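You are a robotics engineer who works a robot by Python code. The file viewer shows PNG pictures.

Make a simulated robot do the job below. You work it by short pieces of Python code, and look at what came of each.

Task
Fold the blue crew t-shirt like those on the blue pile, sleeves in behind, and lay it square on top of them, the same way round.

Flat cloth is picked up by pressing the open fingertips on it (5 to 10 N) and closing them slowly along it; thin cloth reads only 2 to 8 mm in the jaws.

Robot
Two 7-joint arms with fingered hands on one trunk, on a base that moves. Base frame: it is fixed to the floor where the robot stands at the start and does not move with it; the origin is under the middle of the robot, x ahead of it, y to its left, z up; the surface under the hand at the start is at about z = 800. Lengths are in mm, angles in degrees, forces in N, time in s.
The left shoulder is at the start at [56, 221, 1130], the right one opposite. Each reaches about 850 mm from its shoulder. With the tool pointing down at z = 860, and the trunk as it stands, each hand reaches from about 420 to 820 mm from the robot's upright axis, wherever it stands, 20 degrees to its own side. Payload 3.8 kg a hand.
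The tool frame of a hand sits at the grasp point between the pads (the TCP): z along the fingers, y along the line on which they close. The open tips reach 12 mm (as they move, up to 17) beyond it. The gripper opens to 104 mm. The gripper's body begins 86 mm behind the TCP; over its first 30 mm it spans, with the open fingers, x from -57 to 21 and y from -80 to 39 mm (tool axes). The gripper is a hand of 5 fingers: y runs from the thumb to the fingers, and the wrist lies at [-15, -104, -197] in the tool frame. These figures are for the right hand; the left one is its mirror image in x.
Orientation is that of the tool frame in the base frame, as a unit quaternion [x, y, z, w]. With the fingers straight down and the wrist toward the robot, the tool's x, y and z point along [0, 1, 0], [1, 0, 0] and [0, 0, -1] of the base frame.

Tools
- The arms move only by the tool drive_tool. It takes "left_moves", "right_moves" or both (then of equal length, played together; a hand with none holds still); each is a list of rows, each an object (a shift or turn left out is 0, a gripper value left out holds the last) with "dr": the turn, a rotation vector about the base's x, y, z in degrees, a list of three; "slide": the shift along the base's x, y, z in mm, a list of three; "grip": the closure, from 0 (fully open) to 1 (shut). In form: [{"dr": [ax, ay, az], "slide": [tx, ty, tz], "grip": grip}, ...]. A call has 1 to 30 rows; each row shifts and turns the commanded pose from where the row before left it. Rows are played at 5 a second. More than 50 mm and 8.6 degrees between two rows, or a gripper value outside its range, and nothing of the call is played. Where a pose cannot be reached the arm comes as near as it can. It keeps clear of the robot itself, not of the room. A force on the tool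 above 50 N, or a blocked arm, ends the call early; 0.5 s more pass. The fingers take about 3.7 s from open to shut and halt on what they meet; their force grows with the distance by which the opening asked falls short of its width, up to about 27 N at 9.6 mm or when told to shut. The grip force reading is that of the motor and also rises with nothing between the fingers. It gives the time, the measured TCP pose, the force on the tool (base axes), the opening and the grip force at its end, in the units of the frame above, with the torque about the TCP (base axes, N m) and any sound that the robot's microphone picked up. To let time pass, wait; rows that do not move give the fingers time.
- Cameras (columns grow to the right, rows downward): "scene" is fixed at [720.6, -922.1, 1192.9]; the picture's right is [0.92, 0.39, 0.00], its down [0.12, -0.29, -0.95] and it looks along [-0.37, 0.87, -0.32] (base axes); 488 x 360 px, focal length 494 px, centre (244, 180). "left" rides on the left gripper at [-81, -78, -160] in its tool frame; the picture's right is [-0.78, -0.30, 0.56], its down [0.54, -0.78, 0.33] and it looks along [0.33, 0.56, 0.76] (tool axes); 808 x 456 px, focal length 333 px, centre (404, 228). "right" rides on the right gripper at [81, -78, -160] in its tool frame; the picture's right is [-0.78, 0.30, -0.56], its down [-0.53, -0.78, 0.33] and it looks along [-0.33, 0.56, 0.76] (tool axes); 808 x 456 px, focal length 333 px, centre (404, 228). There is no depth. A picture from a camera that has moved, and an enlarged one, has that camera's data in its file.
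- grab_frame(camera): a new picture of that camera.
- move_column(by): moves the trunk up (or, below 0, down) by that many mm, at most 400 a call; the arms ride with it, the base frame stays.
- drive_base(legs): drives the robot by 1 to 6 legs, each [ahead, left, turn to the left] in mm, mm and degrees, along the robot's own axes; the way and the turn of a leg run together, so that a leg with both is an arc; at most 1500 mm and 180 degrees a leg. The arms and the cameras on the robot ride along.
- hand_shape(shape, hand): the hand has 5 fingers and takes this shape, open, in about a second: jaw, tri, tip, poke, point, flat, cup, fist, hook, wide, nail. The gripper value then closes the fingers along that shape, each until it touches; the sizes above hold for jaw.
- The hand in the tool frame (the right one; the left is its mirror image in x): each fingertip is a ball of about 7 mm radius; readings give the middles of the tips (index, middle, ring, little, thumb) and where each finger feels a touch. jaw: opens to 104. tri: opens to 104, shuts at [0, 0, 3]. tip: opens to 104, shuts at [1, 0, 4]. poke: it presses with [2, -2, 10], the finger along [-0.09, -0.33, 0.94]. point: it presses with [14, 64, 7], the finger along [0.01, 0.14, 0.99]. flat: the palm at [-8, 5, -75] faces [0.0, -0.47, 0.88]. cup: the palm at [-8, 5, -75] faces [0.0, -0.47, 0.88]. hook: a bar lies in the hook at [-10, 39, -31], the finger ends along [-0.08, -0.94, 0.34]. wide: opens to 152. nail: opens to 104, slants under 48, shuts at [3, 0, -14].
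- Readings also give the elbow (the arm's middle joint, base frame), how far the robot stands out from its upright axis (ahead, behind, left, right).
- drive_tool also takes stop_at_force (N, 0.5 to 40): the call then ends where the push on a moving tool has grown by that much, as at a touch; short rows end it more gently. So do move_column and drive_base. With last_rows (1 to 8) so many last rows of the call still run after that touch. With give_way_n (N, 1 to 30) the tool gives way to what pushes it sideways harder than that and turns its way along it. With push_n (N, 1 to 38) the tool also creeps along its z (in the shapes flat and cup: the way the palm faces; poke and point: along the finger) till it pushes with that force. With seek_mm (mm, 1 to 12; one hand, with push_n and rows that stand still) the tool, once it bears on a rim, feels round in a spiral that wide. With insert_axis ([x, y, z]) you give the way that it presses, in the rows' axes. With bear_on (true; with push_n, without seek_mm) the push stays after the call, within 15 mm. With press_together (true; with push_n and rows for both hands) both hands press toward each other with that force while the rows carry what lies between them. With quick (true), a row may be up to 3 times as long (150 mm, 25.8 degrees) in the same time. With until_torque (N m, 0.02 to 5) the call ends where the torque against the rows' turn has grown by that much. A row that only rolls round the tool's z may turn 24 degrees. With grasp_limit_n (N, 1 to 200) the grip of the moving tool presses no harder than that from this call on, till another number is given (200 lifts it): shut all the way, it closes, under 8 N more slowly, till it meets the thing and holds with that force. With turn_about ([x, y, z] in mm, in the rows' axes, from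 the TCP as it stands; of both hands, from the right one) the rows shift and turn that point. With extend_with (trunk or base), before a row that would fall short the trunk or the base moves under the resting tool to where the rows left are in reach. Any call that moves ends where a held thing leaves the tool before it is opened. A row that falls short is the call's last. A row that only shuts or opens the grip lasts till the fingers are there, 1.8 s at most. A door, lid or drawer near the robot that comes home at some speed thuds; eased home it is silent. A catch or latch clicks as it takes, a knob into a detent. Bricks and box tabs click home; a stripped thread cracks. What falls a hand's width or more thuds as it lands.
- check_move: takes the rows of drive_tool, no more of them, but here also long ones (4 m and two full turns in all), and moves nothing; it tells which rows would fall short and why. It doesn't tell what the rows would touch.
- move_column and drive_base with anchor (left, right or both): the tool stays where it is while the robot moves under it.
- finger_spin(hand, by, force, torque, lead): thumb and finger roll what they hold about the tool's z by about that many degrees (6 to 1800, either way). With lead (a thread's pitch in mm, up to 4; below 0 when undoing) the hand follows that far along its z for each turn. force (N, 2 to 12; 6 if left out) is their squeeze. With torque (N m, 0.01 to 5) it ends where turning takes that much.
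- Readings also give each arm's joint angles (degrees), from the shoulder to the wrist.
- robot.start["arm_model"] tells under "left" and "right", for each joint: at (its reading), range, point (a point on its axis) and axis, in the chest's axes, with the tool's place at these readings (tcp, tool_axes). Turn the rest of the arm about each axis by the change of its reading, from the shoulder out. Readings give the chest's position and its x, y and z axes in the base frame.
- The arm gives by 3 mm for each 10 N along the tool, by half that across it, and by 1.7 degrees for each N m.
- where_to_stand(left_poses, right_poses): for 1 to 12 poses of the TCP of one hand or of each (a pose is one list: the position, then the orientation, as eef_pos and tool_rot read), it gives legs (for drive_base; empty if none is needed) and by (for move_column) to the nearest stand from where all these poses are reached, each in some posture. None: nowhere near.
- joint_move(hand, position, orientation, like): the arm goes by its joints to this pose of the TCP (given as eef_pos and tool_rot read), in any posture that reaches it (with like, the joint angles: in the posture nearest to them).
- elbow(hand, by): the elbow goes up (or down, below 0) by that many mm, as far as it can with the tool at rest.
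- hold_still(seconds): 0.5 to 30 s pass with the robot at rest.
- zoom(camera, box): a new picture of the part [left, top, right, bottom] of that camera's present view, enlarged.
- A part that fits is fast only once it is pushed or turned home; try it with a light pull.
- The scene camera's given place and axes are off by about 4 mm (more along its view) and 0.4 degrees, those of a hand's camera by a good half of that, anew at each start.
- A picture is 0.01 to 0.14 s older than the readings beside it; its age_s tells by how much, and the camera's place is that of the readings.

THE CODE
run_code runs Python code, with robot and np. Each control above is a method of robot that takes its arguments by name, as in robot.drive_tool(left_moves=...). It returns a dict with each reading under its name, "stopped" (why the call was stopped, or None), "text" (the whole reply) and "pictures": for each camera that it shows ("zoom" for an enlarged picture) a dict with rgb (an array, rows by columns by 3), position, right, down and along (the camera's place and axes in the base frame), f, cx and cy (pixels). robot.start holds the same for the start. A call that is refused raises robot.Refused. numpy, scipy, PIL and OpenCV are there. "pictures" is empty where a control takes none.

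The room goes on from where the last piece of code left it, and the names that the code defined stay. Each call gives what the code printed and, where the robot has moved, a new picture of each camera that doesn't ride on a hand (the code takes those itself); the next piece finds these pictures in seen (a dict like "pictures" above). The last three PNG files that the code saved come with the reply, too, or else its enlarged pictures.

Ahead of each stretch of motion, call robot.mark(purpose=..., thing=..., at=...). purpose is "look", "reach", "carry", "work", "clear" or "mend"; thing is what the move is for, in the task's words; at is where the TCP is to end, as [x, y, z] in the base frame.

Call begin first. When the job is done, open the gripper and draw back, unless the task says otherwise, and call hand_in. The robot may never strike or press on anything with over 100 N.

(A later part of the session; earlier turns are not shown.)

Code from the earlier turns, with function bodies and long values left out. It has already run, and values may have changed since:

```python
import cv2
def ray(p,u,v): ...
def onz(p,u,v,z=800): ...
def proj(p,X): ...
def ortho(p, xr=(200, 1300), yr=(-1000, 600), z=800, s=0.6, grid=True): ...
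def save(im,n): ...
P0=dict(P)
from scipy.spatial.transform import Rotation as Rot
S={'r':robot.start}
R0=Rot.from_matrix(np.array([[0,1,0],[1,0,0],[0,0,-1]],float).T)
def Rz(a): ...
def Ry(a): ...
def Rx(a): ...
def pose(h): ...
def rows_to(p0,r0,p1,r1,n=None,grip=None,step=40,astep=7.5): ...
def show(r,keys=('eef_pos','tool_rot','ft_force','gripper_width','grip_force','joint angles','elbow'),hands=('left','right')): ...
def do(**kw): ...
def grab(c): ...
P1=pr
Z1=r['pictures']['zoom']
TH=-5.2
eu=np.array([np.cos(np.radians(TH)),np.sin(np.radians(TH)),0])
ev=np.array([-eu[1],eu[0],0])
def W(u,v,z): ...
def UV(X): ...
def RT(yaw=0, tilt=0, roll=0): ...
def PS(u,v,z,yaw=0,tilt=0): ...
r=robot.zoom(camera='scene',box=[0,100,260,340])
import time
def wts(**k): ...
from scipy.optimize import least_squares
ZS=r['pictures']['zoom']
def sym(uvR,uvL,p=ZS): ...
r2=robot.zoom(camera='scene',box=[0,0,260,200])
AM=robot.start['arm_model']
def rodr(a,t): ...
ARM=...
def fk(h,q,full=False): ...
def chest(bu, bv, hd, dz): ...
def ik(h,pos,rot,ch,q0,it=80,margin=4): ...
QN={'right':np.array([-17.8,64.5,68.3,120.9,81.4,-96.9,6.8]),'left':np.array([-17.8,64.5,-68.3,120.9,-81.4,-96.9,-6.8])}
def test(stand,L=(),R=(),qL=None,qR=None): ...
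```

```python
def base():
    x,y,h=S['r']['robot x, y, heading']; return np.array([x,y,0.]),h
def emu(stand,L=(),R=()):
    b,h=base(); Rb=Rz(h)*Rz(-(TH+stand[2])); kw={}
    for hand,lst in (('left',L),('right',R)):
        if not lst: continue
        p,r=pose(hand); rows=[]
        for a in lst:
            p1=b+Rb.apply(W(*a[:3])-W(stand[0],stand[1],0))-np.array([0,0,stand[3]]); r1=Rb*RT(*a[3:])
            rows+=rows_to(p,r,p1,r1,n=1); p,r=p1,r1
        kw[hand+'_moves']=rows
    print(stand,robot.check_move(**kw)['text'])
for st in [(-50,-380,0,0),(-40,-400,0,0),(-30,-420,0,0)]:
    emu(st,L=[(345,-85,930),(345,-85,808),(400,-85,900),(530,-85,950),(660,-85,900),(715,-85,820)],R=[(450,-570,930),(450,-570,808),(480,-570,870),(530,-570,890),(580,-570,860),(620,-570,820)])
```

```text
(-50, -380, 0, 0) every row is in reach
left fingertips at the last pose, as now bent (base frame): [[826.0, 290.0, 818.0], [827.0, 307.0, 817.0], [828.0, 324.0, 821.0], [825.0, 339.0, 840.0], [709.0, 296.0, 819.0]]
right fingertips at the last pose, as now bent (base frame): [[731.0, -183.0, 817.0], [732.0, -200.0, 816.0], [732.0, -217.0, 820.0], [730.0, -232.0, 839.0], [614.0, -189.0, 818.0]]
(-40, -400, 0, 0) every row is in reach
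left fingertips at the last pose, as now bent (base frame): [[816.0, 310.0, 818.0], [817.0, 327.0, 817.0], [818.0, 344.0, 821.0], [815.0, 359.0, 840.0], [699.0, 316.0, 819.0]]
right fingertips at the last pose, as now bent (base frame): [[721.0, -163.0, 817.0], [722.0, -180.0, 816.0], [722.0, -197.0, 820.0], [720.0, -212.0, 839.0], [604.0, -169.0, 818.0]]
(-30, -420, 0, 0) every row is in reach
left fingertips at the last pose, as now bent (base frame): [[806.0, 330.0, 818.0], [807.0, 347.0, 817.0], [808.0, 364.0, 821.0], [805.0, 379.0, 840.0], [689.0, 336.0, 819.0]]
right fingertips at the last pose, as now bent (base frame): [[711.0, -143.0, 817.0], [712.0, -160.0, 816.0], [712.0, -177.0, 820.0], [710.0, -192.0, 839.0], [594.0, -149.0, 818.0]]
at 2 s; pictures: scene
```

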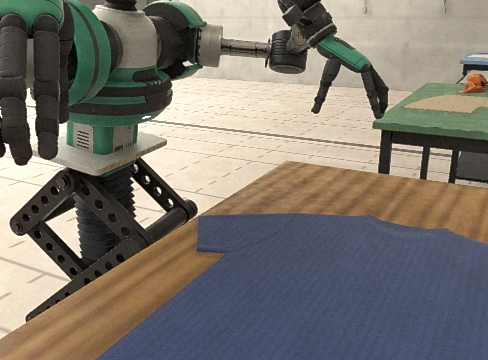

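```python
def leg_to(bu,bv,hd):
    b,h=base(); d=W(bu,bv,0)-b; th=TH+hd-h
    k=1 if abs(th)<1e-3 else np.sin(np.radians(th/2))/np.radians(th/2)
    l=Rz(-(h+th/2)).apply(d)/k
    return [float(l[0]),float(l[1]),float(th)]
lg=leg_to(-42,-390,0); print(lg)
robot.mark(purpose='reach',thing='near sleeve and hem of the blue t-shirt',at=W(345,-85,808).tolist())
r=robot.drive_base(legs=[lg]); S['r']=r; show(r); print(r['robot x, y, heading'],UV(base()[0]))
P2r=grab('right'); P2l=grab('left')
save(P2r['rgb'],'right'); save(P2l['rgb'],'left')
```

```text
[-63.0347065757429, -388.680172467999, -5.2]
t 5.1 stopped None
left {'eef_pos': [460.2, -445.5, 1017.6], 'tool_rot': [0.74, 0.673, 0.0, -0.003], 'ft_force': [-0.2, -0.1, 0.4], 'gripper_width': 103.7, 'grip_force': 0.0, 'joint angles': [91.2, 23.2, -67.2, 99.9, 50.2, -98.0, 65.9], 'elbow': [278.9, -122.0, 1103.0]}
right {'eef_pos': [278.9, -1058.6, 1110.1], 'tool_rot': [0.968, 0.253, 0.001, 0.0], 'ft_force': [-0.1, 0.0, 0.1], 'gripper_width': 103.7, 'grip_force': 0.0, 'joint angles': [-19.5, 88.3, 60.0, 91.5, 59.4, -96.8, 44.8], 'elbow': [-61.0, -916.0, 1138.0]}
[-85.7, -396.8, -5.8] [ -49.4 -402.9]
at 5 s; pictures: scene, right.png, left.png
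```

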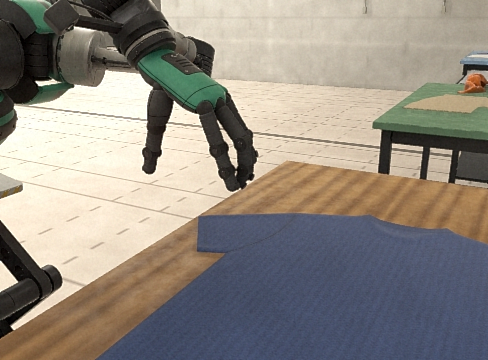

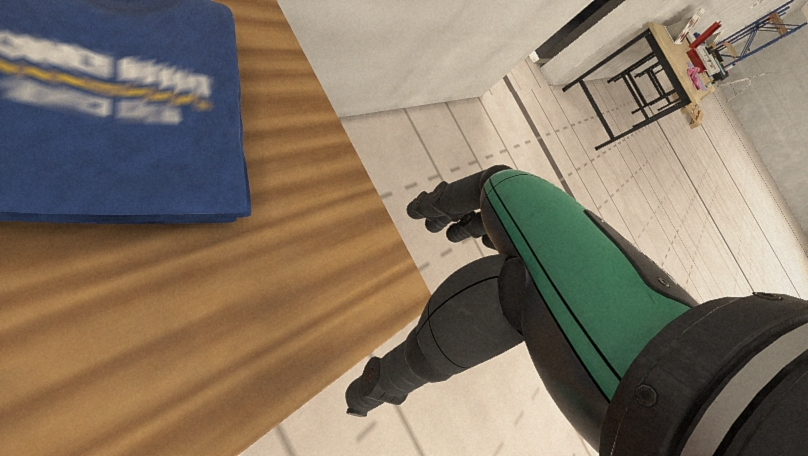

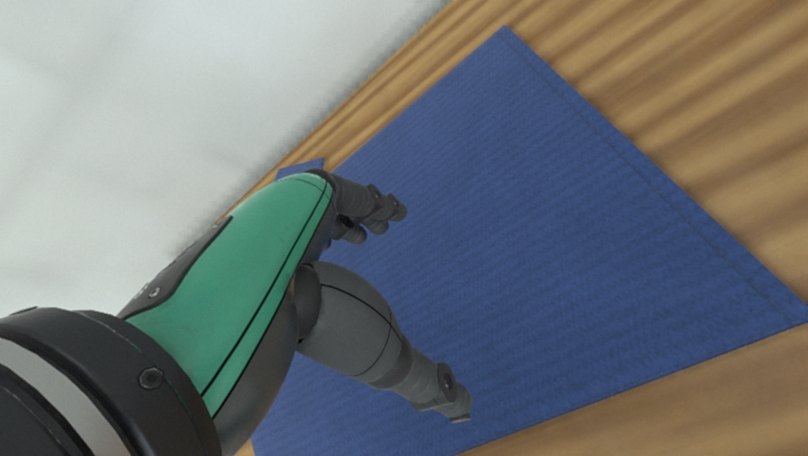

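```python
def tri(obs):
    A=np.zeros((3,3));b=np.zeros(3)
    for p,uv in obs:
        d=ray(p,*uv);M=np.eye(3)-np.outer(d,d);A+=M;b+=M@p['position']
    X=np.linalg.solve(A,b); return X.round(1),[np.round(proj(p,X)[0]-uv,1).tolist() for p,uv in obs]
print('far hem',tri([(P2l,(505,25)),(P1,(181,46))]),UV(onz(P2l,505,25,802)),UV(onz(P1,181,46,802)))
print('near hem',UV(onz(P2l,812,318,802)),UV(onz(P1,305,373,802)), tri([(P2l,(812,318)),(P1,(305,373))]))
print('near side',UV(onz(P2l,455,455,802)),UV(onz(P2l,700,360,802)))
print('far sleeve',UV(onz(P2l,325,158,802)),UV(onz(P2l,279,169,802)),UV(onz(P2l,332,172,802)))
r=robot.zoom(camera='right',box=[0,0,400,260]); Z4=r['pictures']['zoom']; save(Z4['rgb'],'z1')
o=np.hstack([ortho(Z1,xr=(380,900),yr=(-1320,-820),z=845,s=1.2),ortho(Z4,xr=(380,900),yr=(-1320,-820),z=845,s=1.2)]); save(o,'o1')
```

```text
far hem (array([ 911.1, -705.6,  746.4]), [[1.9, -2.3], [-3.0, 0.3]]) [ 899.1 -598.4] [ 921.7 -607.8]
near hem [ 414.5 -596.3] [ 419.8 -603.8] (array([ 356.5, -647. ,  761.8]), [[5.5, -1.7], [-2.4, 1.1]])
near side [ 412.9 -277.3] [ 414.8 -519.7]
far sleeve [ 947.4 -211.2] [1030.2  -80.4] [ 899.7 -218.8]
at 5 s; pictures: z1.png, o1.png
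```

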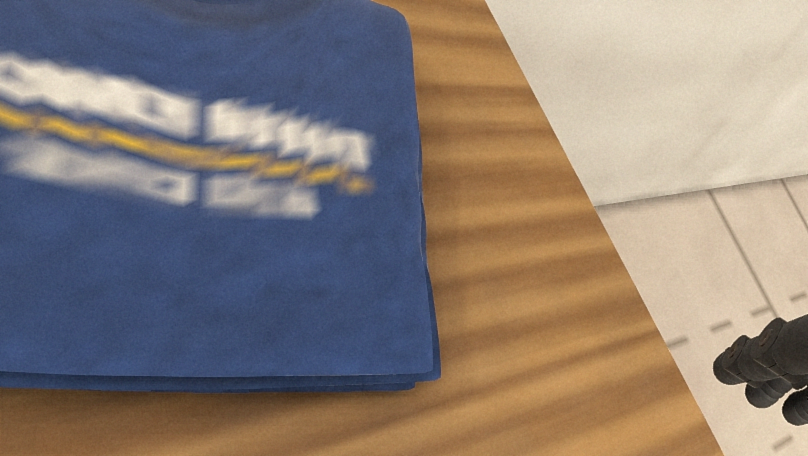

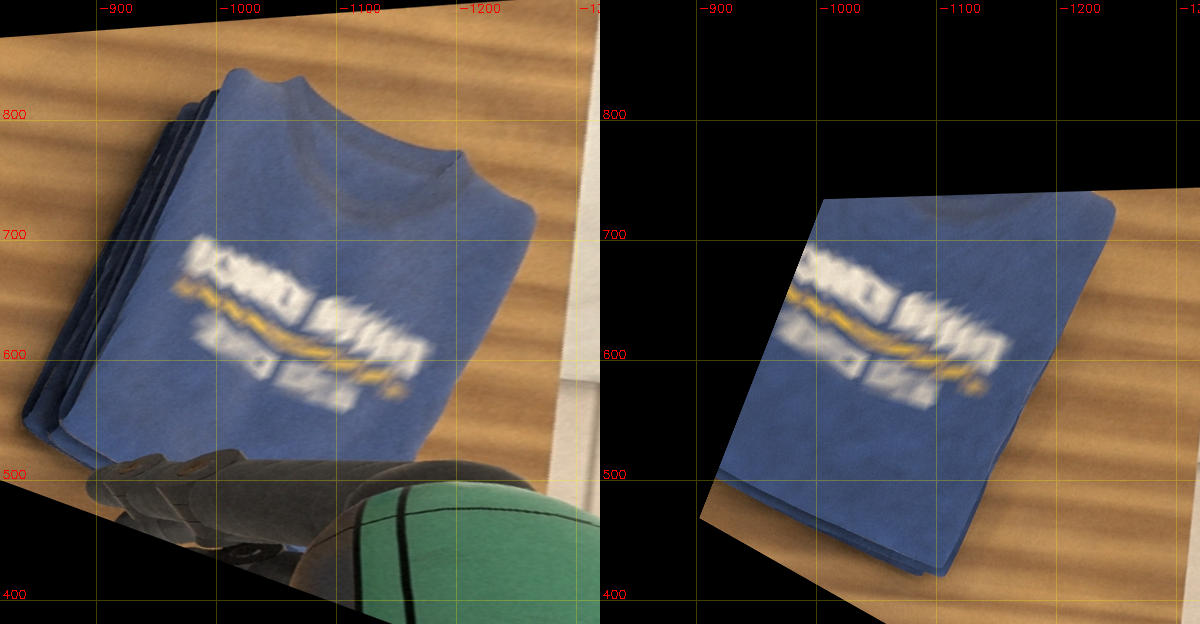

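```python
LOG=[]
def snap(tag,cams=('left','right','scene')):
    d={c:grab(c) for c in cams}; d['r']=S['r']; d['tag']=tag; LOG.append(d); return d
def both(L=None,R=None,n=None,gl=None,gr=None,step=40,astep=7):
    pl,rl=pose('left'); pr,rr=pose('right')
    if n is None:
        n=max(len(rows_to(pl,rl,W(*L[:3]),RT(*L[3:]),step=step,astep=astep)) if L else 1,len(rows_to(pr,rr,W(*R[:3]),RT(*R[3:]),step=step,astep=astep)) if R else 1)
    kw={}
    if L: kw['left_moves']=rows_to(pl,rl,W(*L[:3]),RT(*L[3:]),n=n,grip=gl)
    if R: kw['right_moves']=rows_to(pr,rr,W(*R[:3]),RT(*R[3:]),n=n,grip=gr)
    return kw
def st(r=None):
    r=r or S['r']; print('t',r['time'],'stopped:',r['stopped'],'base',UV(base()[0]),round(base()[1]-TH,1),'chest z',r['chest position'][2])
    for h in ('left','right'):
        p=r[h+'_eef_pos']; e=(Rz(-TH)*Rot.from_quat(r[h+'_tool_rot'])*R0.inv()).as_euler('ZYX',degrees=True)
        print(' ',h,UV(p).tolist(),p[2],'yaw/tilt/roll',np.round([e[0],-e[1],e[2]],1).tolist(),'F',r[h+'_ft_force'],'w',r[h+'_gripper_width'],'gf',r[h+'_grip_force'],'q',np.round(r[h+'_joint angles']).astype(int).tolist())
kw=both(L=(345,-85,900),R=(450,-570,900),gl=0.3,gr=0.3)
n=len(kw['left_moves']); print(n, robot.check_move(**kw)['text'])
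k=4
do(left_moves=kw['left_moves'][:k],right_moves=kw['right_moves'][:k]); st(); a=snap('way1'); print(S['r']['right_fingertips'])
do(left_moves=kw['left_moves'][k:],right_moves=kw['right_moves'][k:]); st(); b=snap('hover1'); print(S['r']['right_fingertips'],S['r']['left_fingertips'])
save(a['right']['rgb'],'z1'); save(b['left']['rgb'],'left'); save(b['right']['rgb'],'right')
```

```text
13 every row is in reach
left fingertips at the last pose, as now bent (base frame): [[393.0, -125.0, 898.0], [395.0, -108.0, 897.0], [398.0, -92.0, 901.0], [396.0, -76.0, 920.0], [277.0, -109.0, 899.0]]
right fingertips at the last pose, as now bent (base frame): [[454.0, -607.0, 897.0], [454.0, -624.0, 896.0], [452.0, -641.0, 900.0], [449.0, -656.0, 920.0], [337.0, -602.0, 898.0]]
t 7.1 stopped: None base [ -49.4 -402.6] -0.6 chest z 1137.4
  left [450.9, -302.9] 981.2 yaw/tilt/roll [-0.2, -0.5, -0.0] F [-0.2, 0.0, 0.3] w 74.6 gf 0.1 q [82, 45, -64, 121, 52, -95, 66]
  right [397.1, -886.5] 1046.7 yaw/tilt/roll [-38.6, 0.3, 0.0] F [-0.2, 0.1, -0.2] w 74.9 gf 0.1 q [-21, 84, 52, 115, 63, -91, 54]
[[5.8, 43.4, 3.9], [-10.7, 43.4, 4.0], [-27.0, 44.1, -0.5], [-43.2, 44.4, -13.9], [0.4, -44.3, 3.2]]
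t 9.5 stopped: None base [ -49.4 -402.6] -0.6 chest z 1135.8
  left [344.5, -84.0] 901.1 yaw/tilt/roll [0.1, 0.0, -0.2] F [-0.5, -0.2, 0.7] w 74.6 gf 0.1 q [66, 107, -67, 142, 60, -50, 52]
  right [449.3, -569.5] 900.7 yaw/tilt/roll [0.3, -0.0, 0.0] F [0.1, 0.1, -0.2] w 74.9 gf 0.0 q [-48, 128, 49, 124, 59, -56, 82]
[[5.8, 43.4, 3.9], [-10.7, 43.4, 4.0], [-27.0, 44.1, -0.5], [-43.2, 44.4, -13.9], [0.4, -44.3, 3.2]] [[-5.9, 44.0, 3.9], [11.4, 43.9, 4.1], [27.3, 43.8, 0.4], [42.0, 45.2, -13.1], [0.7, -43.1, 3.3]]
at 10 s; pictures: scene, z1.png, left.png, right.png
```

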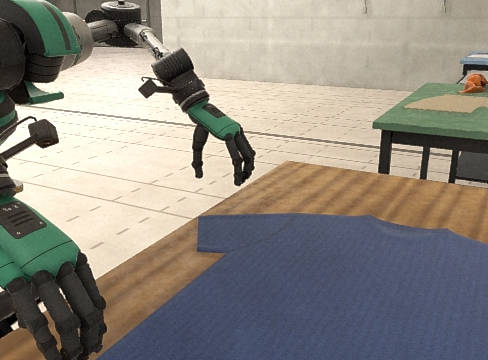

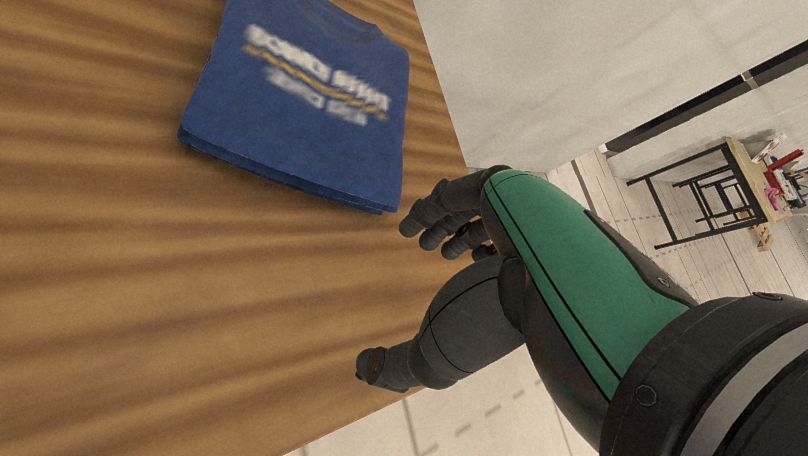

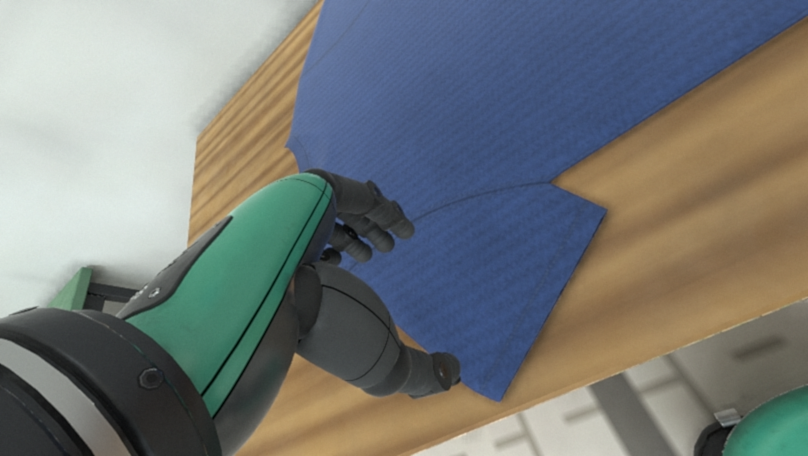

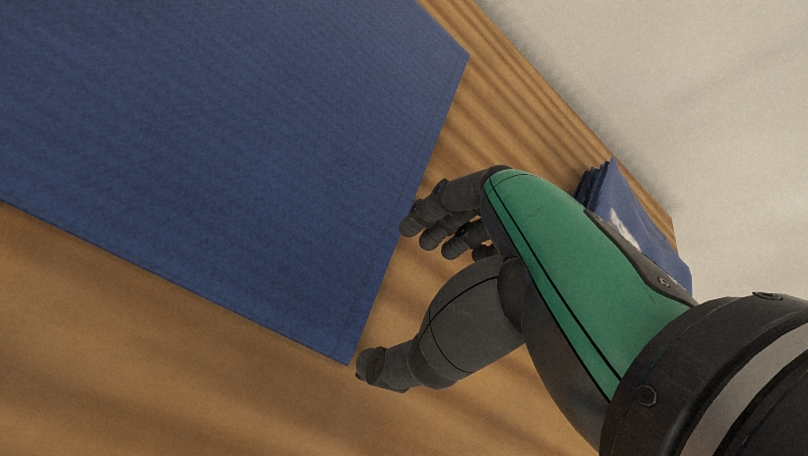

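```python
H1=LOG[1]; W1=LOG[0]
def crops(lst,n,R=14,s=7):
    out=[]
    for p,uv in lst:
        im=cv2.copyMakeBorder(p['rgb'],R,R,R,R,cv2.BORDER_CONSTANT); u,v=int(uv[0]),int(uv[1])
        c=cv2.resize(im[v:v+2*R+1,u:u+2*R+1],None,fx=s,fy=s,interpolation=cv2.INTER_CUBIC)
        cv2.drawMarker(c,(int((R+uv[0]-u+.5)*s),int((R+uv[1]-v+.5)*s)),(255,0,0),cv2.MARKER_CROSS,14,1)
        cv2.putText(c,str(uv),(2,12),0,0.4,(255,255,0),1); out.append(c)
    while len(out)%7: out.append(np.zeros_like(out[0]))
    save(np.vstack([np.hstack(out[i:i+7]) for i in range(0,len(out),7)]),n)
OB={'HF':[('right',P1,(181,46)),('left',P2l,(505,25)),('right',H1['right'],(470,56))],
'HN':[('right',P1,(305,373)),('right',H1['right'],(348,366))],
'AN':[('right',P0['right'],(66,190)),('scene',P0['scene'],(224,253)),('left',H1['left'],(551,181))],
'SLN':[('right',P0['right'],(43,234)),('scene',P0['scene'],(197,251)),('left',H1['left'],(607,210))],
'STN':[('scene',P0['scene'],(197,217)),('left',H1['left'],(500,402))],
'CF':[('left',P0['left'],(438,203)),('scene',P0['scene'],(447,229)),('left',H1['left'],(286,147))],
'CN':[('left',P0['left'],(472,304)),('scene',P0['scene'],(368,215))],
'AF':[('right',P0['right'],(328,15)),('left',P2l,(332,172))],
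'SLF':[('right',P0['right'],(346,13)),('left',P2l,(325,158))],
'STF':[('left',P0['left'],(474,12)),('left',P2l,(279,169))],
'SHF':[('left',P0['left'],(447,117)),('left',H1['left'],(301,77))],
'TFL':[('left',P0['left'],(293,152)),('left',H1['left'],(196,140))],
'TFR':[('right',P1,(445,22)),('right',H1['right'],(672,216))],
'PBL':[('right',P1,(383,190)),('right',W1['right'],(181,124))],
'PBR':[('right',P2r,(246,213)),('right',W1['right'],(398,204))],
'PCR':[('right',P1,(443,69)),('right',W1['right'],(375,24))],
}
crops([(p,uv) for k in OB for c,p,uv in OB[k]],'z1'); save(W1['left']['rgb'],'left')
```

```text
at 10 s; pictures: z1.png, left.png
```

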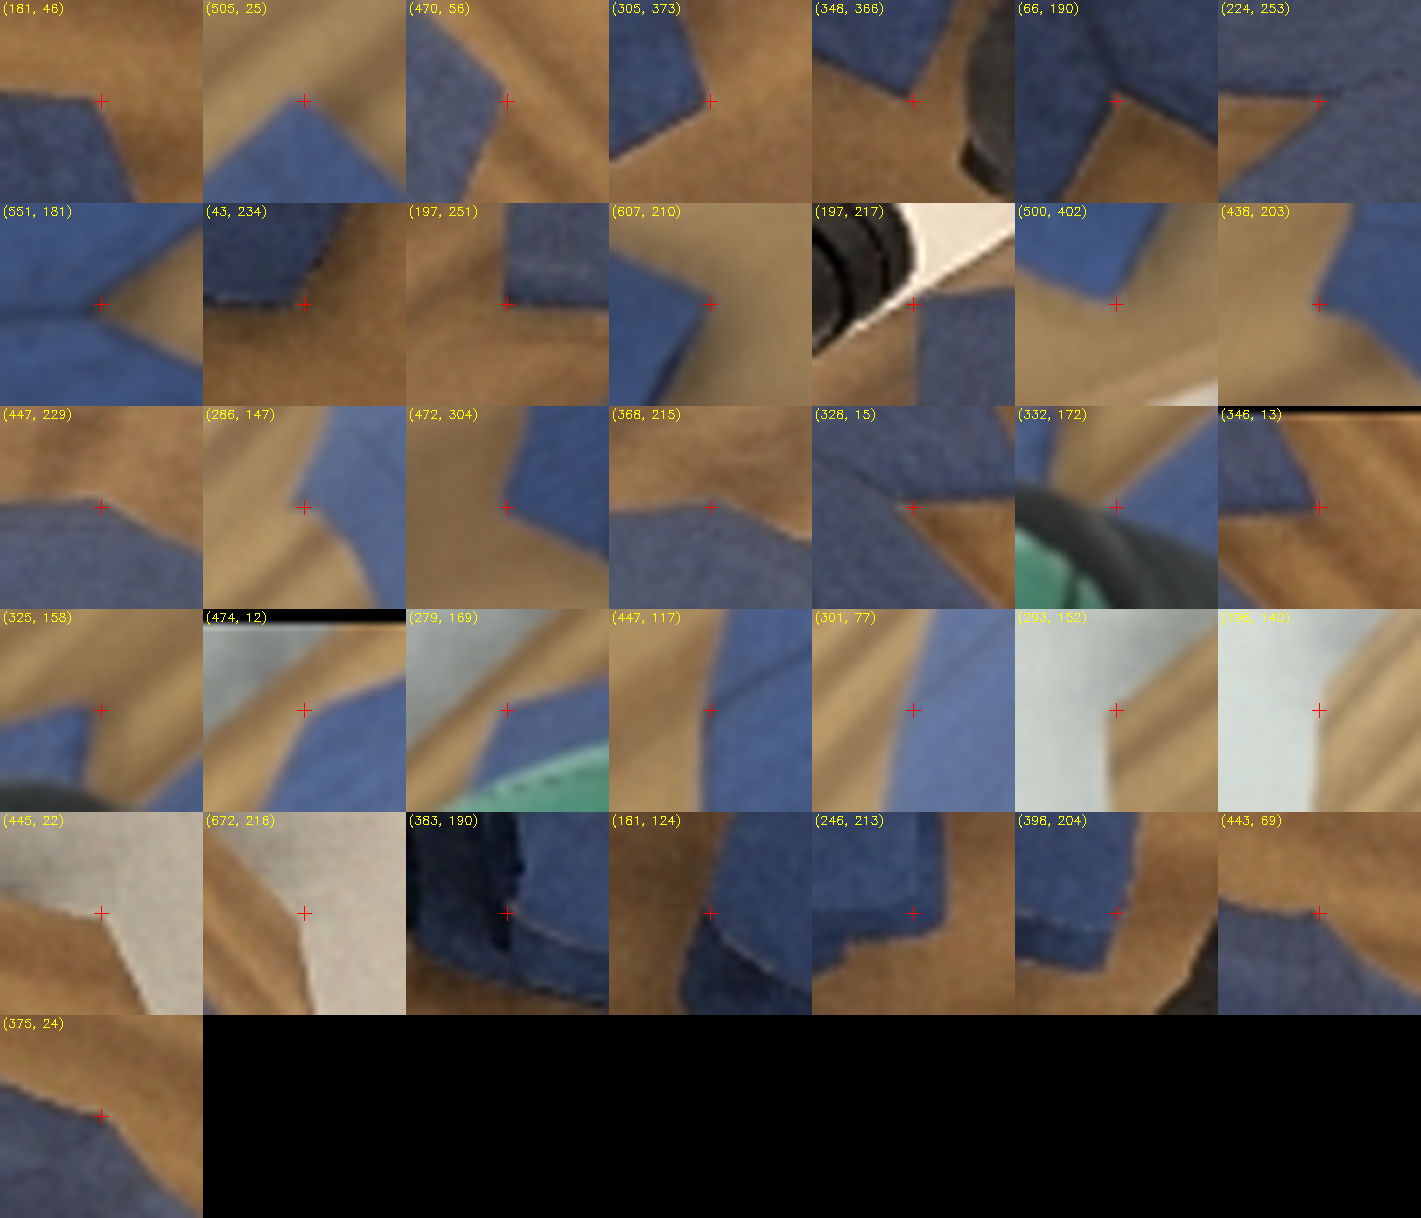

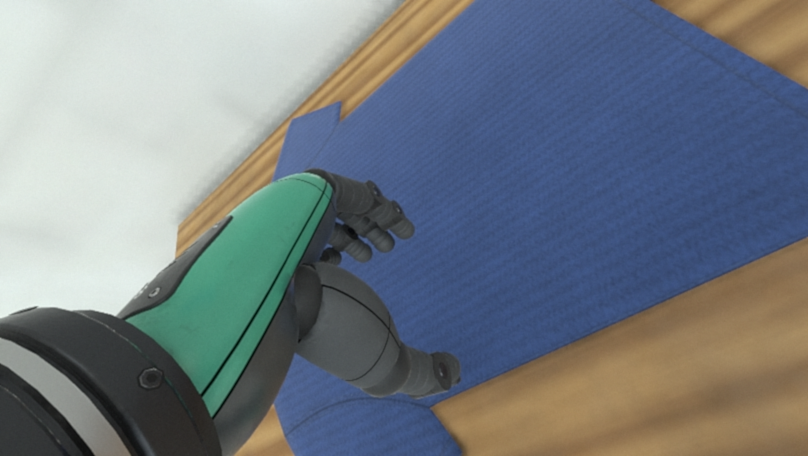

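```python
OB={'HF':[('right',P1,(180,45.8)),('left',P2l,(504,23.5)),('right',H1['right'],(469.5,54.5))],
'HN':[('right',P1,(305,373.7)),('right',H1['right'],(347.3,365.5))],
'AN':[('right',P0['right'],(66,188.5)),('scene',P0['scene'],(225,252.5)),('left',H1['left'],(550,182.5)),('left',W1['left'],(430,406))],
'SLN':[('right',P0['right'],(42,234)),('scene',P0['scene'],(197,251)),('left',H1['left'],(607,209)),('left',W1['left'],(463,447))],
'STN':[('scene',P0['scene'],(197.5,216)),('left',H1['left'],(499.7,402))],
'CF':[('left',P0['left'],(437.3,203)),('scene',P0['scene'],(447,228)),('left',H1['left'],(284.5,146.5))],
'CN':[('left',P0['left'],(471,304.5)),('scene',P0['scene'],(369,214))],
'AF':[('right',P0['right'],(326,14.5)),('left',W1['left'],(339,122))],
'SLF':[('right',P0['right'],(345.5,13.5)),('left',P2l,(324,157)),('left',W1['left'],(341,100))],
'STF':[('left',P0['left'],(474.5,12.5)),('left',P2l,(278,169)),('left',W1['left'],(290,120))],
'SHF':[('left',P0['left'],(446,116)),('left',H1['left'],(299.5,76))],
'TFL':[('left',P0['left'],(291.5,152.5)),('left',H1['left'],(196.5,138))],
'TFR':[('right',P1,(445,22.7)),('right',H1['right'],(671.3,217))],
'PBL':[('right',P1,(383.5,189.5)),('right',W1['right'],(181,125))],
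'PBR':[('right',P2r,(246,212)),('right',W1['right'],(397,206))],
'PCR':[('right',P1,(443,69)),('right',W1['right'],(375.5,24))],
}
def corr(p,c):
    M=np.array([p['right'],p['down'],p['along']]).T
    M2=M@Rot.from_rotvec(c[:3],degrees=True).as_matrix()
    q=dict(p); q['right'],q['down'],q['along']=M2.T; q['position']=p['position']+M@c[3:6]; q['cx']=p['cx']-0.5; q['cy']=p['cy']-0.5
    return q
def BA(OB,z0=802,zs=15,fixz=None):
    names=list(OB); cams=['left','right','scene']; views=[]
    for k in OB:
        for c,p,uv in OB[k]:
            if not any(p is v for v in views): views.append(p)
    X0=np.array([onz(OB[k][0][1],*OB[k][0][2],850 if k[0]=='P' else 802) for k in names])
    def unpack(x): return x[:18].reshape(3,6),x[18],x[19:19+6*len(views)].reshape(-1,6),x[19+6*len(views):].reshape(-1,3)
    def f(x):
        C,z,V,X=unpack(x); res=[]
        for i,k in enumerate(names):
            for c,p,uv in OB[k]:
                vi=[j for j,v in enumerate(views) if v is p][0]
                res+=list((proj(corr(p,C[cams.index(c)]+V[vi]),X[i])[0]-uv)/0.8)
            if k[0]!='P': res.append((X[i,2]-(z if k[0]=='T' else z+4))/1.5)
        res+=list((C/np.array([[.25]*3+[2.5]*3]*2+[[.4]*3+[4]*3])).ravel())+list((V/np.array([.2]*3+[2]*3)).ravel())+[(z-z0)/zs]
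        return np.array(res)
    s=least_squares(f,np.r_[np.zeros(18),800,np.zeros(6*len(views)),X0.ravel()],loss='soft_l1')
    C,z,V,X=unpack(s.x); print('cost',round(s.cost,1),'z',round(z,1)); print(C.round(2))
    for k,x in zip(names,X): print(k,UV(x),round(x[2],1))
    return dict(zip(cams,C)),dict(zip(names,X))
CAL,PT=BA(OB,800)
```

```text
cost 10.9 z 795.9
[[ 0.23 -0.17  0.07 -1.93 -1.71 -1.35]
 [-0.15 -0.06 -0.16 -1.89  2.28  0.47]
 [-0.01  0.09 -0.03  1.07  0.77  0.6 ]]
HF [ 914.8 -602. ] 799.7
HN [ 415.5 -600.3] 800.0
AN [ 415.6 -185.8] 800.2
SLN [ 371.5 -205.6] 800.0
STN [284.7 -69.6] 799.6
CF [742.8 102.8] 800.0
CN [590.4 104.5] 799.4
AF [ 915.5 -188.5] 799.9
SLF [ 964.1 -207.1] 800.1
STF [1047.6  -71.6] 800.1
SHF [881.3  41.1] 800.0
TFL [1074.2  400.4] 795.6
TFR [ 1074.8 -1300. ] 795.8
PBL [ 620.8 -808.3] 845.4
PBR [  520.9 -1056. ] 847.8
PCR [  875.3 -1122.7] 840.7
at 10 s; pictures: none, as the robot has not moved
```

```python
def cal(p,c): return corr(p,CAL[c])
def orthoT(p,ur,vr,z=800,s=1.0,g=50):
    H=int((ur[1]-ur[0])*s);Wd=int((vr[1]-vr[0])*s)
    UU,VV=np.meshgrid(ur[1]-np.arange(H)/s,vr[1]-np.arange(Wd)/s,indexing='ij')
    X=UU[...,None]*eu+VV[...,None]*ev+np.array([0,0,z])
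    uv,w=proj(p,X); uv[w<=0]=-10
    im=cv2.remap(np.ascontiguousarray(p['rgb']),uv[...,0].astype('f4'),uv[...,1].astype('f4'),cv2.INTER_LINEAR)
    gi=im.copy(); us=range(int(np.ceil(ur[0]/g))*g,ur[1],g); vs=range(int(np.ceil(vr[0]/g))*g,vr[1],g)
    for x in us: r=int((ur[1]-x)*s);cv2.line(gi,(0,r),(Wd,r),(255,255,0),1)
    for y in vs: c=int((vr[1]-y)*s);cv2.line(gi,(c,0),(c,H),(255,255,0),1)
    im=cv2.addWeighted(im,0.82,gi,0.18,0)
    for x in us: cv2.putText(im,str(x),(2,int((ur[1]-x)*s)-2),0,0.38,(255,60,60),1)
    for y in vs: cv2.putText(im,str(y),(int((vr[1]-y)*s)+2,12),0,0.38,(255,60,60),1)
    return im
robot.mark(purpose='reach',thing='near sleeve and hem of the blue t-shirt',at=W(335,-78,808).tolist())
kw=both(L=(336,-78,816),R=(445,-572,816),gl=0.45,gr=0.45,n=4)
do(**kw); st()
z=[{}]*5
do(left_moves=[{'slide':[0,0,0]}]*5,right_moves=[{'slide':[0,0,0]}]*5,push_n=6); st(); print(S['r']['text'])
a=snap('press1'); save(a['left']['rgb'],'left'); save(a['right']['rgb'],'right')
```

```text
t 11.5 stopped: None base [ -49.4 -402.6] -0.6 chest z 1135.6
  left [335.9, -77.1] 815.2 yaw/tilt/roll [0.1, -0.1, -0.1] F [-0.1, -0.1, 0.4] w 57.7 gf 0.0 q [59, 103, -78, 138, 38, -42, 63]
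  right [445.6, -571.8] 816.3 yaw/tilt/roll [-0.2, -0.2, -0.0] F [-0.2, 0.0, 0.2] w 58.5 gf 0.0 q [-57, 133, 42, 121, 43, -51, 95]
t 13.0 stopped: None base [ -49.4 -402.6] -0.6 chest z 1135.5
  left [335.4, -76.8] 809.9 yaw/tilt/roll [0.0, 0.2, 0.0] F [-0.4, 0.5, 4.5] w 56.4 gf 0.1 q [58, 102, -79, 138, 36, -41, 64]
  right [446.0, -571.7] 813.7 yaw/tilt/roll [-0.1, 0.7, -0.3] F [-0.3, -0.1, 6.8] w 57.5 gf 0.0 q [-58, 133, 42, 121, 42, -51, 96]
time: 13.0
left_eef_pos: [327.1, -106.9, 809.9]
left_tool_rot: [0.738, 0.674, 0.001, 0.001]
left_ft_force: [-0.4, 0.5, 4.5]
left_mean force: [-0.08, 0.19, 3.29]
left_ft_torque: [0.02, -0.09, 0.03]
left_gripper_width: 56.4
left_grip_force: 0.1
left_shape: jaw
left_fingertips: [[-6.0, 34.8, 4.1], [11.5, 34.8, 4.1], [26.6, 36.8, 0.6], [41.9, 35.7, -9.7], [-0.2, -37.8, 2.2]]
left_joint angles: [58.4, 101.9, -79.0, 137.8, 35.9, -41.4, 64.4]
left_elbow: [2.0, 110.0, 1154.2]
right_eef_pos: [392.3, -609.8, 813.7]
right_tool_rot: [0.739, 0.674, 0.002, 0.006]
right_ft_force: [-0.3, -0.1, 6.8]
right_mean force: [0.1, 0.08, 4.73]
right_ft_torque: [-0.06, -0.27, -0.03]
right_gripper_width: 57.5
right_grip_force: 0.0
right_shape: jaw
right_fingertips: [[6.2, 34.6, 3.7], [-10.8, 35.0, 3.6], [-27.0, 37.1, -0.5], [-42.2, 38.0, -13.8], [-0.3, -35.5, 2.6]]
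right_joint angles: [-57.9, 133.2, 42.5, 120.9, 41.8, -50.9, 96.2]
right_elbow: [133.0, -841.0, 1193.0]
left joints allow a turn about the tool's z of: [20.0, -120.0]
right joints allow a turn about the tool's z of: [40.0, -40.0]
trunk travel left (down, up): [-210.0, 247.0]
robot x, y, heading: [-85.7, -396.5, -5.8]
stands out: [560.0, 360.0, 580.0, 500.0]
chest position: [-69.6, -397.8, 1135.5]
chest axes: [[0.982, -0.1008, -0.1596], [0.1021, 0.9948, -0.0001], [0.1588, -0.0162, 0.9872]]
at 13 s; pictures: scene, left.png, right.png
```

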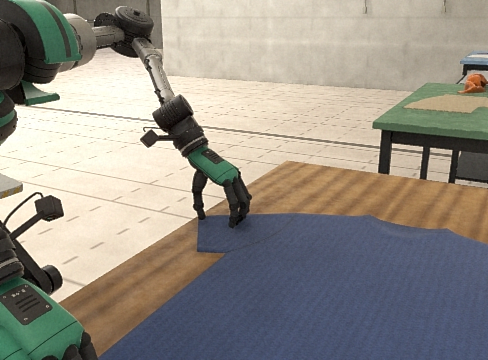

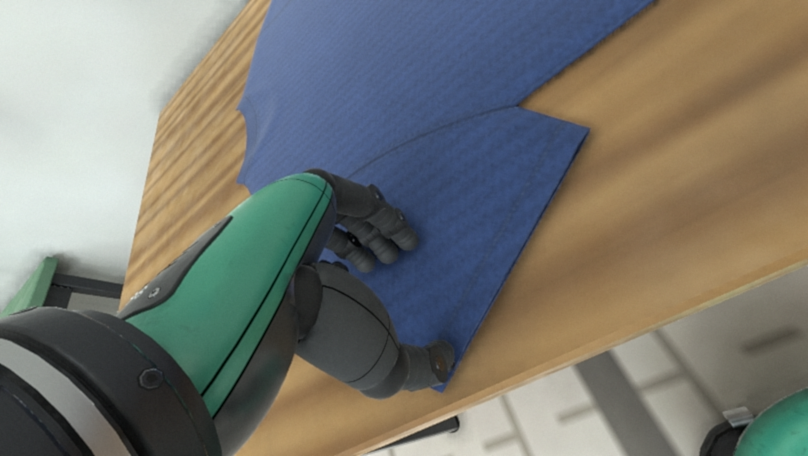

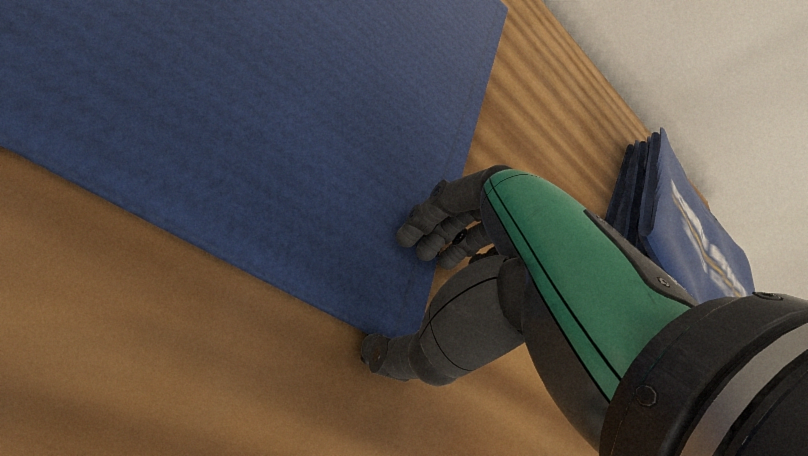

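```python
def tiltv(a,yaw=0): return (Rz(TH+yaw).apply([0,-a,0])).tolist()
def pinch_rows(g0,shift,tilt=0,yaw=0,n=14,pre=3,post=3):
    rows=[{'dr':(np.array(tiltv(tilt,yaw))/2).tolist()} for i in range(2)]+[{'slide':[0,0,0]} for i in range(pre-2)]
    d=Rz(TH+yaw).apply([shift/n,0,0]).tolist()
    rows+=[{'slide':d,'grip':g0+(1-g0)*(i+1)/n} for i in range(n)]
    return rows+[{'grip':1.0} for i in range(post)]
robot.mark(purpose='reach',thing='near sleeve and hem of the blue t-shirt',at=W(362,-78,810).tolist())
do(left_moves=pinch_rows(0.45,26,1.5,pre=4),right_moves=pinch_rows(0.45,26,2.5,pre=4),push_n=7); st(); print(S['r']['text'])
a=snap('pinch1'); save(a['left']['rgb'],'left'); save(a['right']['rgb'],'right')
```

```text
t 17.7 stopped: None base [ -49.3 -402.6] -0.6 chest z 1135.4
  left [360.8, -78.0] 809.3 yaw/tilt/roll [0.0, 1.7, -0.2] F [-1.2, 1.4, 8.8] w 8.1 gf 27.1 q [59, 98, -78, 134, 36, -42, 64]
  right [470.8, -571.9] 813.2 yaw/tilt/roll [0.0, 2.7, -0.1] F [-1.5, 0.4, 7.4] w 9.9 gf 26.5 q [-59, 135, 43, 117, 40, -49, 97]
time: 17.7
left_eef_pos: [352.2, -110.4, 809.3]
left_tool_rot: [0.738, 0.674, 0.009, 0.012]
left_ft_force: [-1.2, 1.4, 8.8]
left_mean force: [-1.95, -0.3, 7.87]
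left_ft_torque: [-0.06, -0.05, 0.0]
left_gripper_width: 8.1
left_grip_force: 27.1
left_shape: jaw
left_fingertips: [[-4.3, 13.2, 4.3], [10.7, 10.9, 2.9], [27.9, 8.4, -0.5], [41.8, 9.7, -11.4], [-1.0, 0.8, -1.2]]
left_joint angles: [58.7, 97.9, -77.7, 134.1, 35.7, -41.9, 64.1]
left_elbow: [19.0, 110.0, 1140.9]
right_eef_pos: [417.0, -612.2, 813.2]
right_tool_rot: [0.738, 0.674, 0.015, 0.018]
right_ft_force: [-1.5, 0.4, 7.4]
right_mean force: [-1.69, 0.53, 7.22]
right_ft_torque: [-0.01, -0.11, 0.01]
right_gripper_width: 9.9
right_grip_force: 26.5
right_shape: jaw
right_fingertips: [[5.8, 11.3, 2.6], [-11.2, 11.9, 2.3], [-28.5, 7.3, -0.1], [-43.6, 9.7, -12.0], [2.2, -2.9, 0.6]]
right_joint angles: [-59.4, 135.0, 43.3, 116.7, 40.3, -48.8, 96.6]
right_elbow: [141.0, -835.1, 1190.0]
left joints allow a turn about the tool's z of: [20.0, -120.0]
right joints allow a turn about the tool's z of: [40.0, -40.0]
trunk travel left (down, up): [-210.0, 247.0]
robot x, y, heading: [-85.6, -396.5, -5.8]
stands out: [570.0, 360.0, 580.0, 490.0]
chest position: [-70.5, -398.0, 1135.4]
chest axes: [[0.9821, -0.1007, -0.159], [0.102, 0.9948, 0.0002], [0.1582, -0.0164, 0.9873]]
at 18 s; pictures: scene, left.png, right.png
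```

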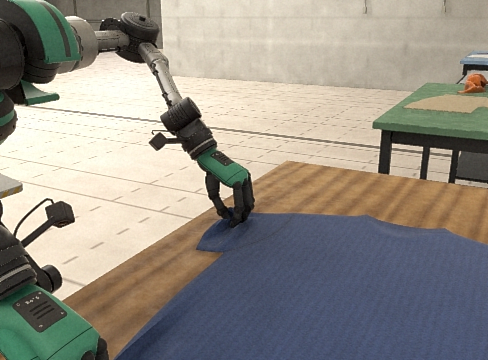

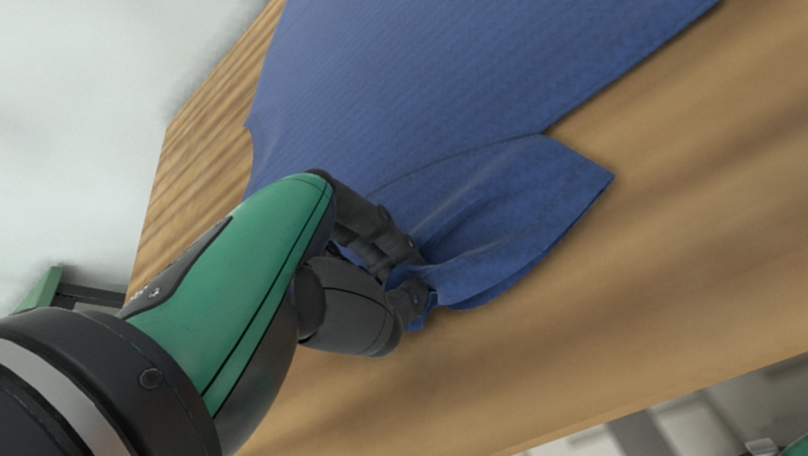

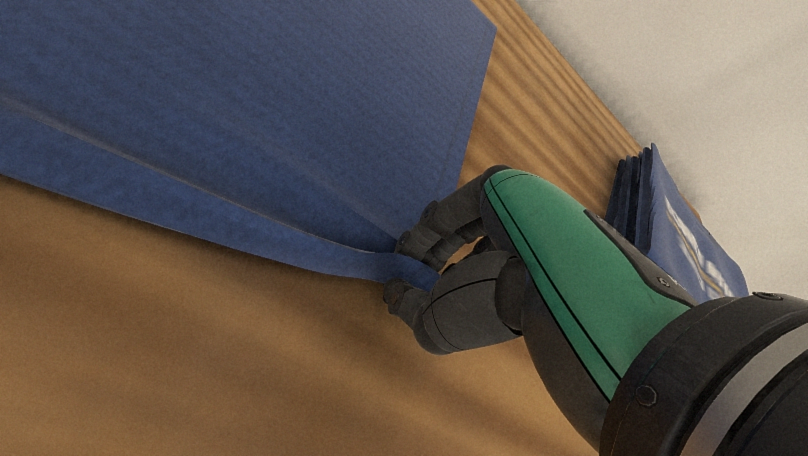

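```python
def path_rows(h,pts,start=None):
    p,r=start or pose(h); rows=[]
    for a in pts:
        if isinstance(a,dict): g=a.get('g'); a=a['p']
        else: g=None
        p1=W(*a[:3]); r1=RT(*a[3:]); rows+=rows_to(p,r,p1,r1,n=1,grip=g); p,r=p1,r1
    return rows
N=18
s=np.arange(1,N+1)/N; th=np.pi*(0.7*s+0.3*(1-np.cos(np.pi*s))/2)
Lp=[(517-156*np.cos(t),-78,810+138*np.sin(t)+16*t/np.pi,0,1.7-10*t/np.pi) for t in th]
Rp=[(520-49*np.cos(t),-572,813+52*np.sin(t)+12*t/np.pi,0,2.7-22*t/np.pi) for t in th]
lr=path_rows('left',Lp); rr=path_rows('right',Rp)
print(robot.check_move(left_moves=lr,right_moves=rr)['text'])
robot.mark(purpose='work',thing='fold the near side of the blue t-shirt in',at=W(*Lp[-1][:3]).tolist())
do(left_moves=lr[:10],right_moves=rr[:10]); st()
a=snap('arc1'); save(a['left']['rgb'],'left'); save(a['right']['rgb'],'right')
```

```text
right hand would fall short: row 15, 16, 17, 18 (row 15: joint 1, 2 at its end (1 is at the shoulder); short by 10.0 mm and 1.0 degrees; another posture of the arm reaches the last pose; with extend_with the robot looks for a place from which the rows are in reach)
left fingertips at the last pose, as now bent (base frame): [[675.0, -146.0, 817.0], [675.0, -129.0, 819.0], [673.0, -111.0, 822.0], [679.0, -98.0, 834.0], [663.0, -140.0, 824.0]]
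right fingertips at the last pose, as now bent (base frame): [[526.0, -618.0, 814.0], [524.0, -633.0, 814.0], [519.0, -650.0, 819.0], [523.0, -666.0, 829.0], [512.0, -619.0, 822.0]]
t 20.4 stopped: None base [ -49.4 -402.6] -0.6 chest z 1136.2
  left [548.6, -77.6] 951.5 yaw/tilt/roll [-0.3, -4.0, 0.4] F [-0.3, 0.1, -0.1] w 6.8 gf 27.2 q [78, 63, -59, 94, 66, -73, 29]
  right [529.5, -572.4] 867.0 yaw/tilt/roll [-0.3, -9.8, -0.2] F [-0.3, 0.7, 0.0] w 4.9 gf 26.9 q [-55, 144, 48, 96, 83, -47, 62]
at 21 s; pictures: scene, left.png, right.png
```

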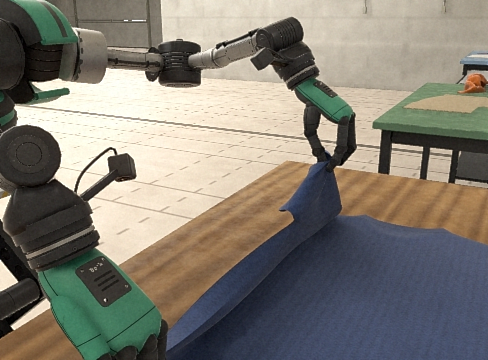

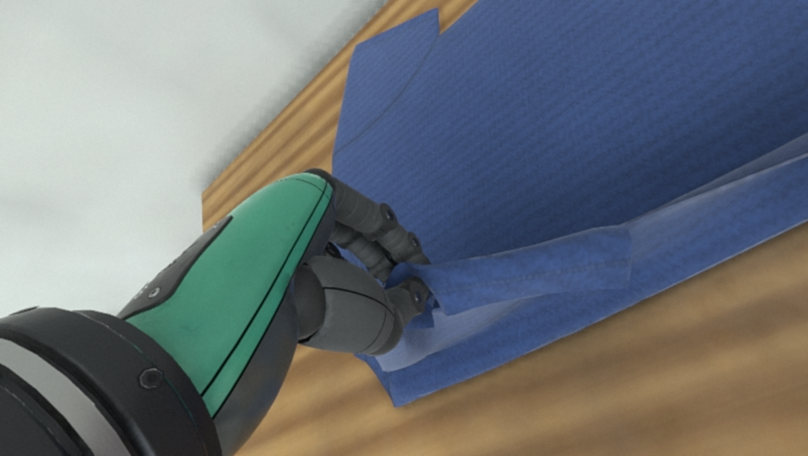

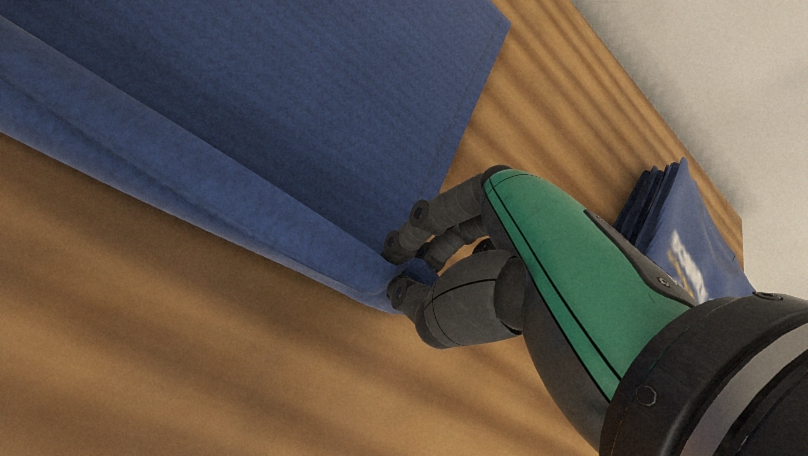

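```python
def zm(c,box,n):
    p=robot.zoom(camera=c,box=box)['pictures']['zoom']; im=p['rgb']
    if c=='scene': im=cv2.resize(im,None,fx=1.6,fy=1.6,interpolation=cv2.INTER_CUBIC)
    save(im,n); return p
zm('scene',[130,140,430,360],'z1'); zm('right',[200,130,520,360],'z2')
save(np.hstack([orthoT(cal(a['left'],'left'),(350,1100),(-400,200)),orthoT(cal(a['right'],'right'),(350,1100),(-750,-250))]),'o1')
for tl in (-10,-15):
  Rp2=[(520-49*np.cos(t),-572,813+52*np.sin(t)+12*t/np.pi,0,-10+(tl+10)*i/7) for i,t in enumerate(th[10:])]
  print(robot.check_move(right_moves=path_rows('right',Rp2))['text'])
```

```text
right hand would fall short: row 8 (row 8: joint 1, 2 at its end (1 is at the shoulder); short by 7.0 mm and 0.0 degrees; another posture of the arm reaches the last pose; with extend_with the robot looks for a place from which the rows are in reach)
right fingertips at the last pose, as now bent (base frame): [[525.0, -610.0, 820.0], [525.0, -632.0, 820.0], [518.0, -649.0, 824.0], [520.0, -664.0, 835.0], [515.0, -621.0, 825.0]]
right hand would fall short: row 6, 7, 8 (row 6: joint 1, 2 at its end (1 is at the shoulder); short by 8.0 mm and 1.0 degrees; another posture of the arm reaches the last pose; with extend_with the robot looks for a place from which the rows are in reach)
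right fingertips at the last pose, as now bent (base frame): [[524.0, -610.0, 819.0], [524.0, -632.0, 819.0], [518.0, -649.0, 823.0], [521.0, -664.0, 834.0], [516.0, -621.0, 825.0]]
at 24 s; pictures: scene, z1.png, z2.png, o1.png
```

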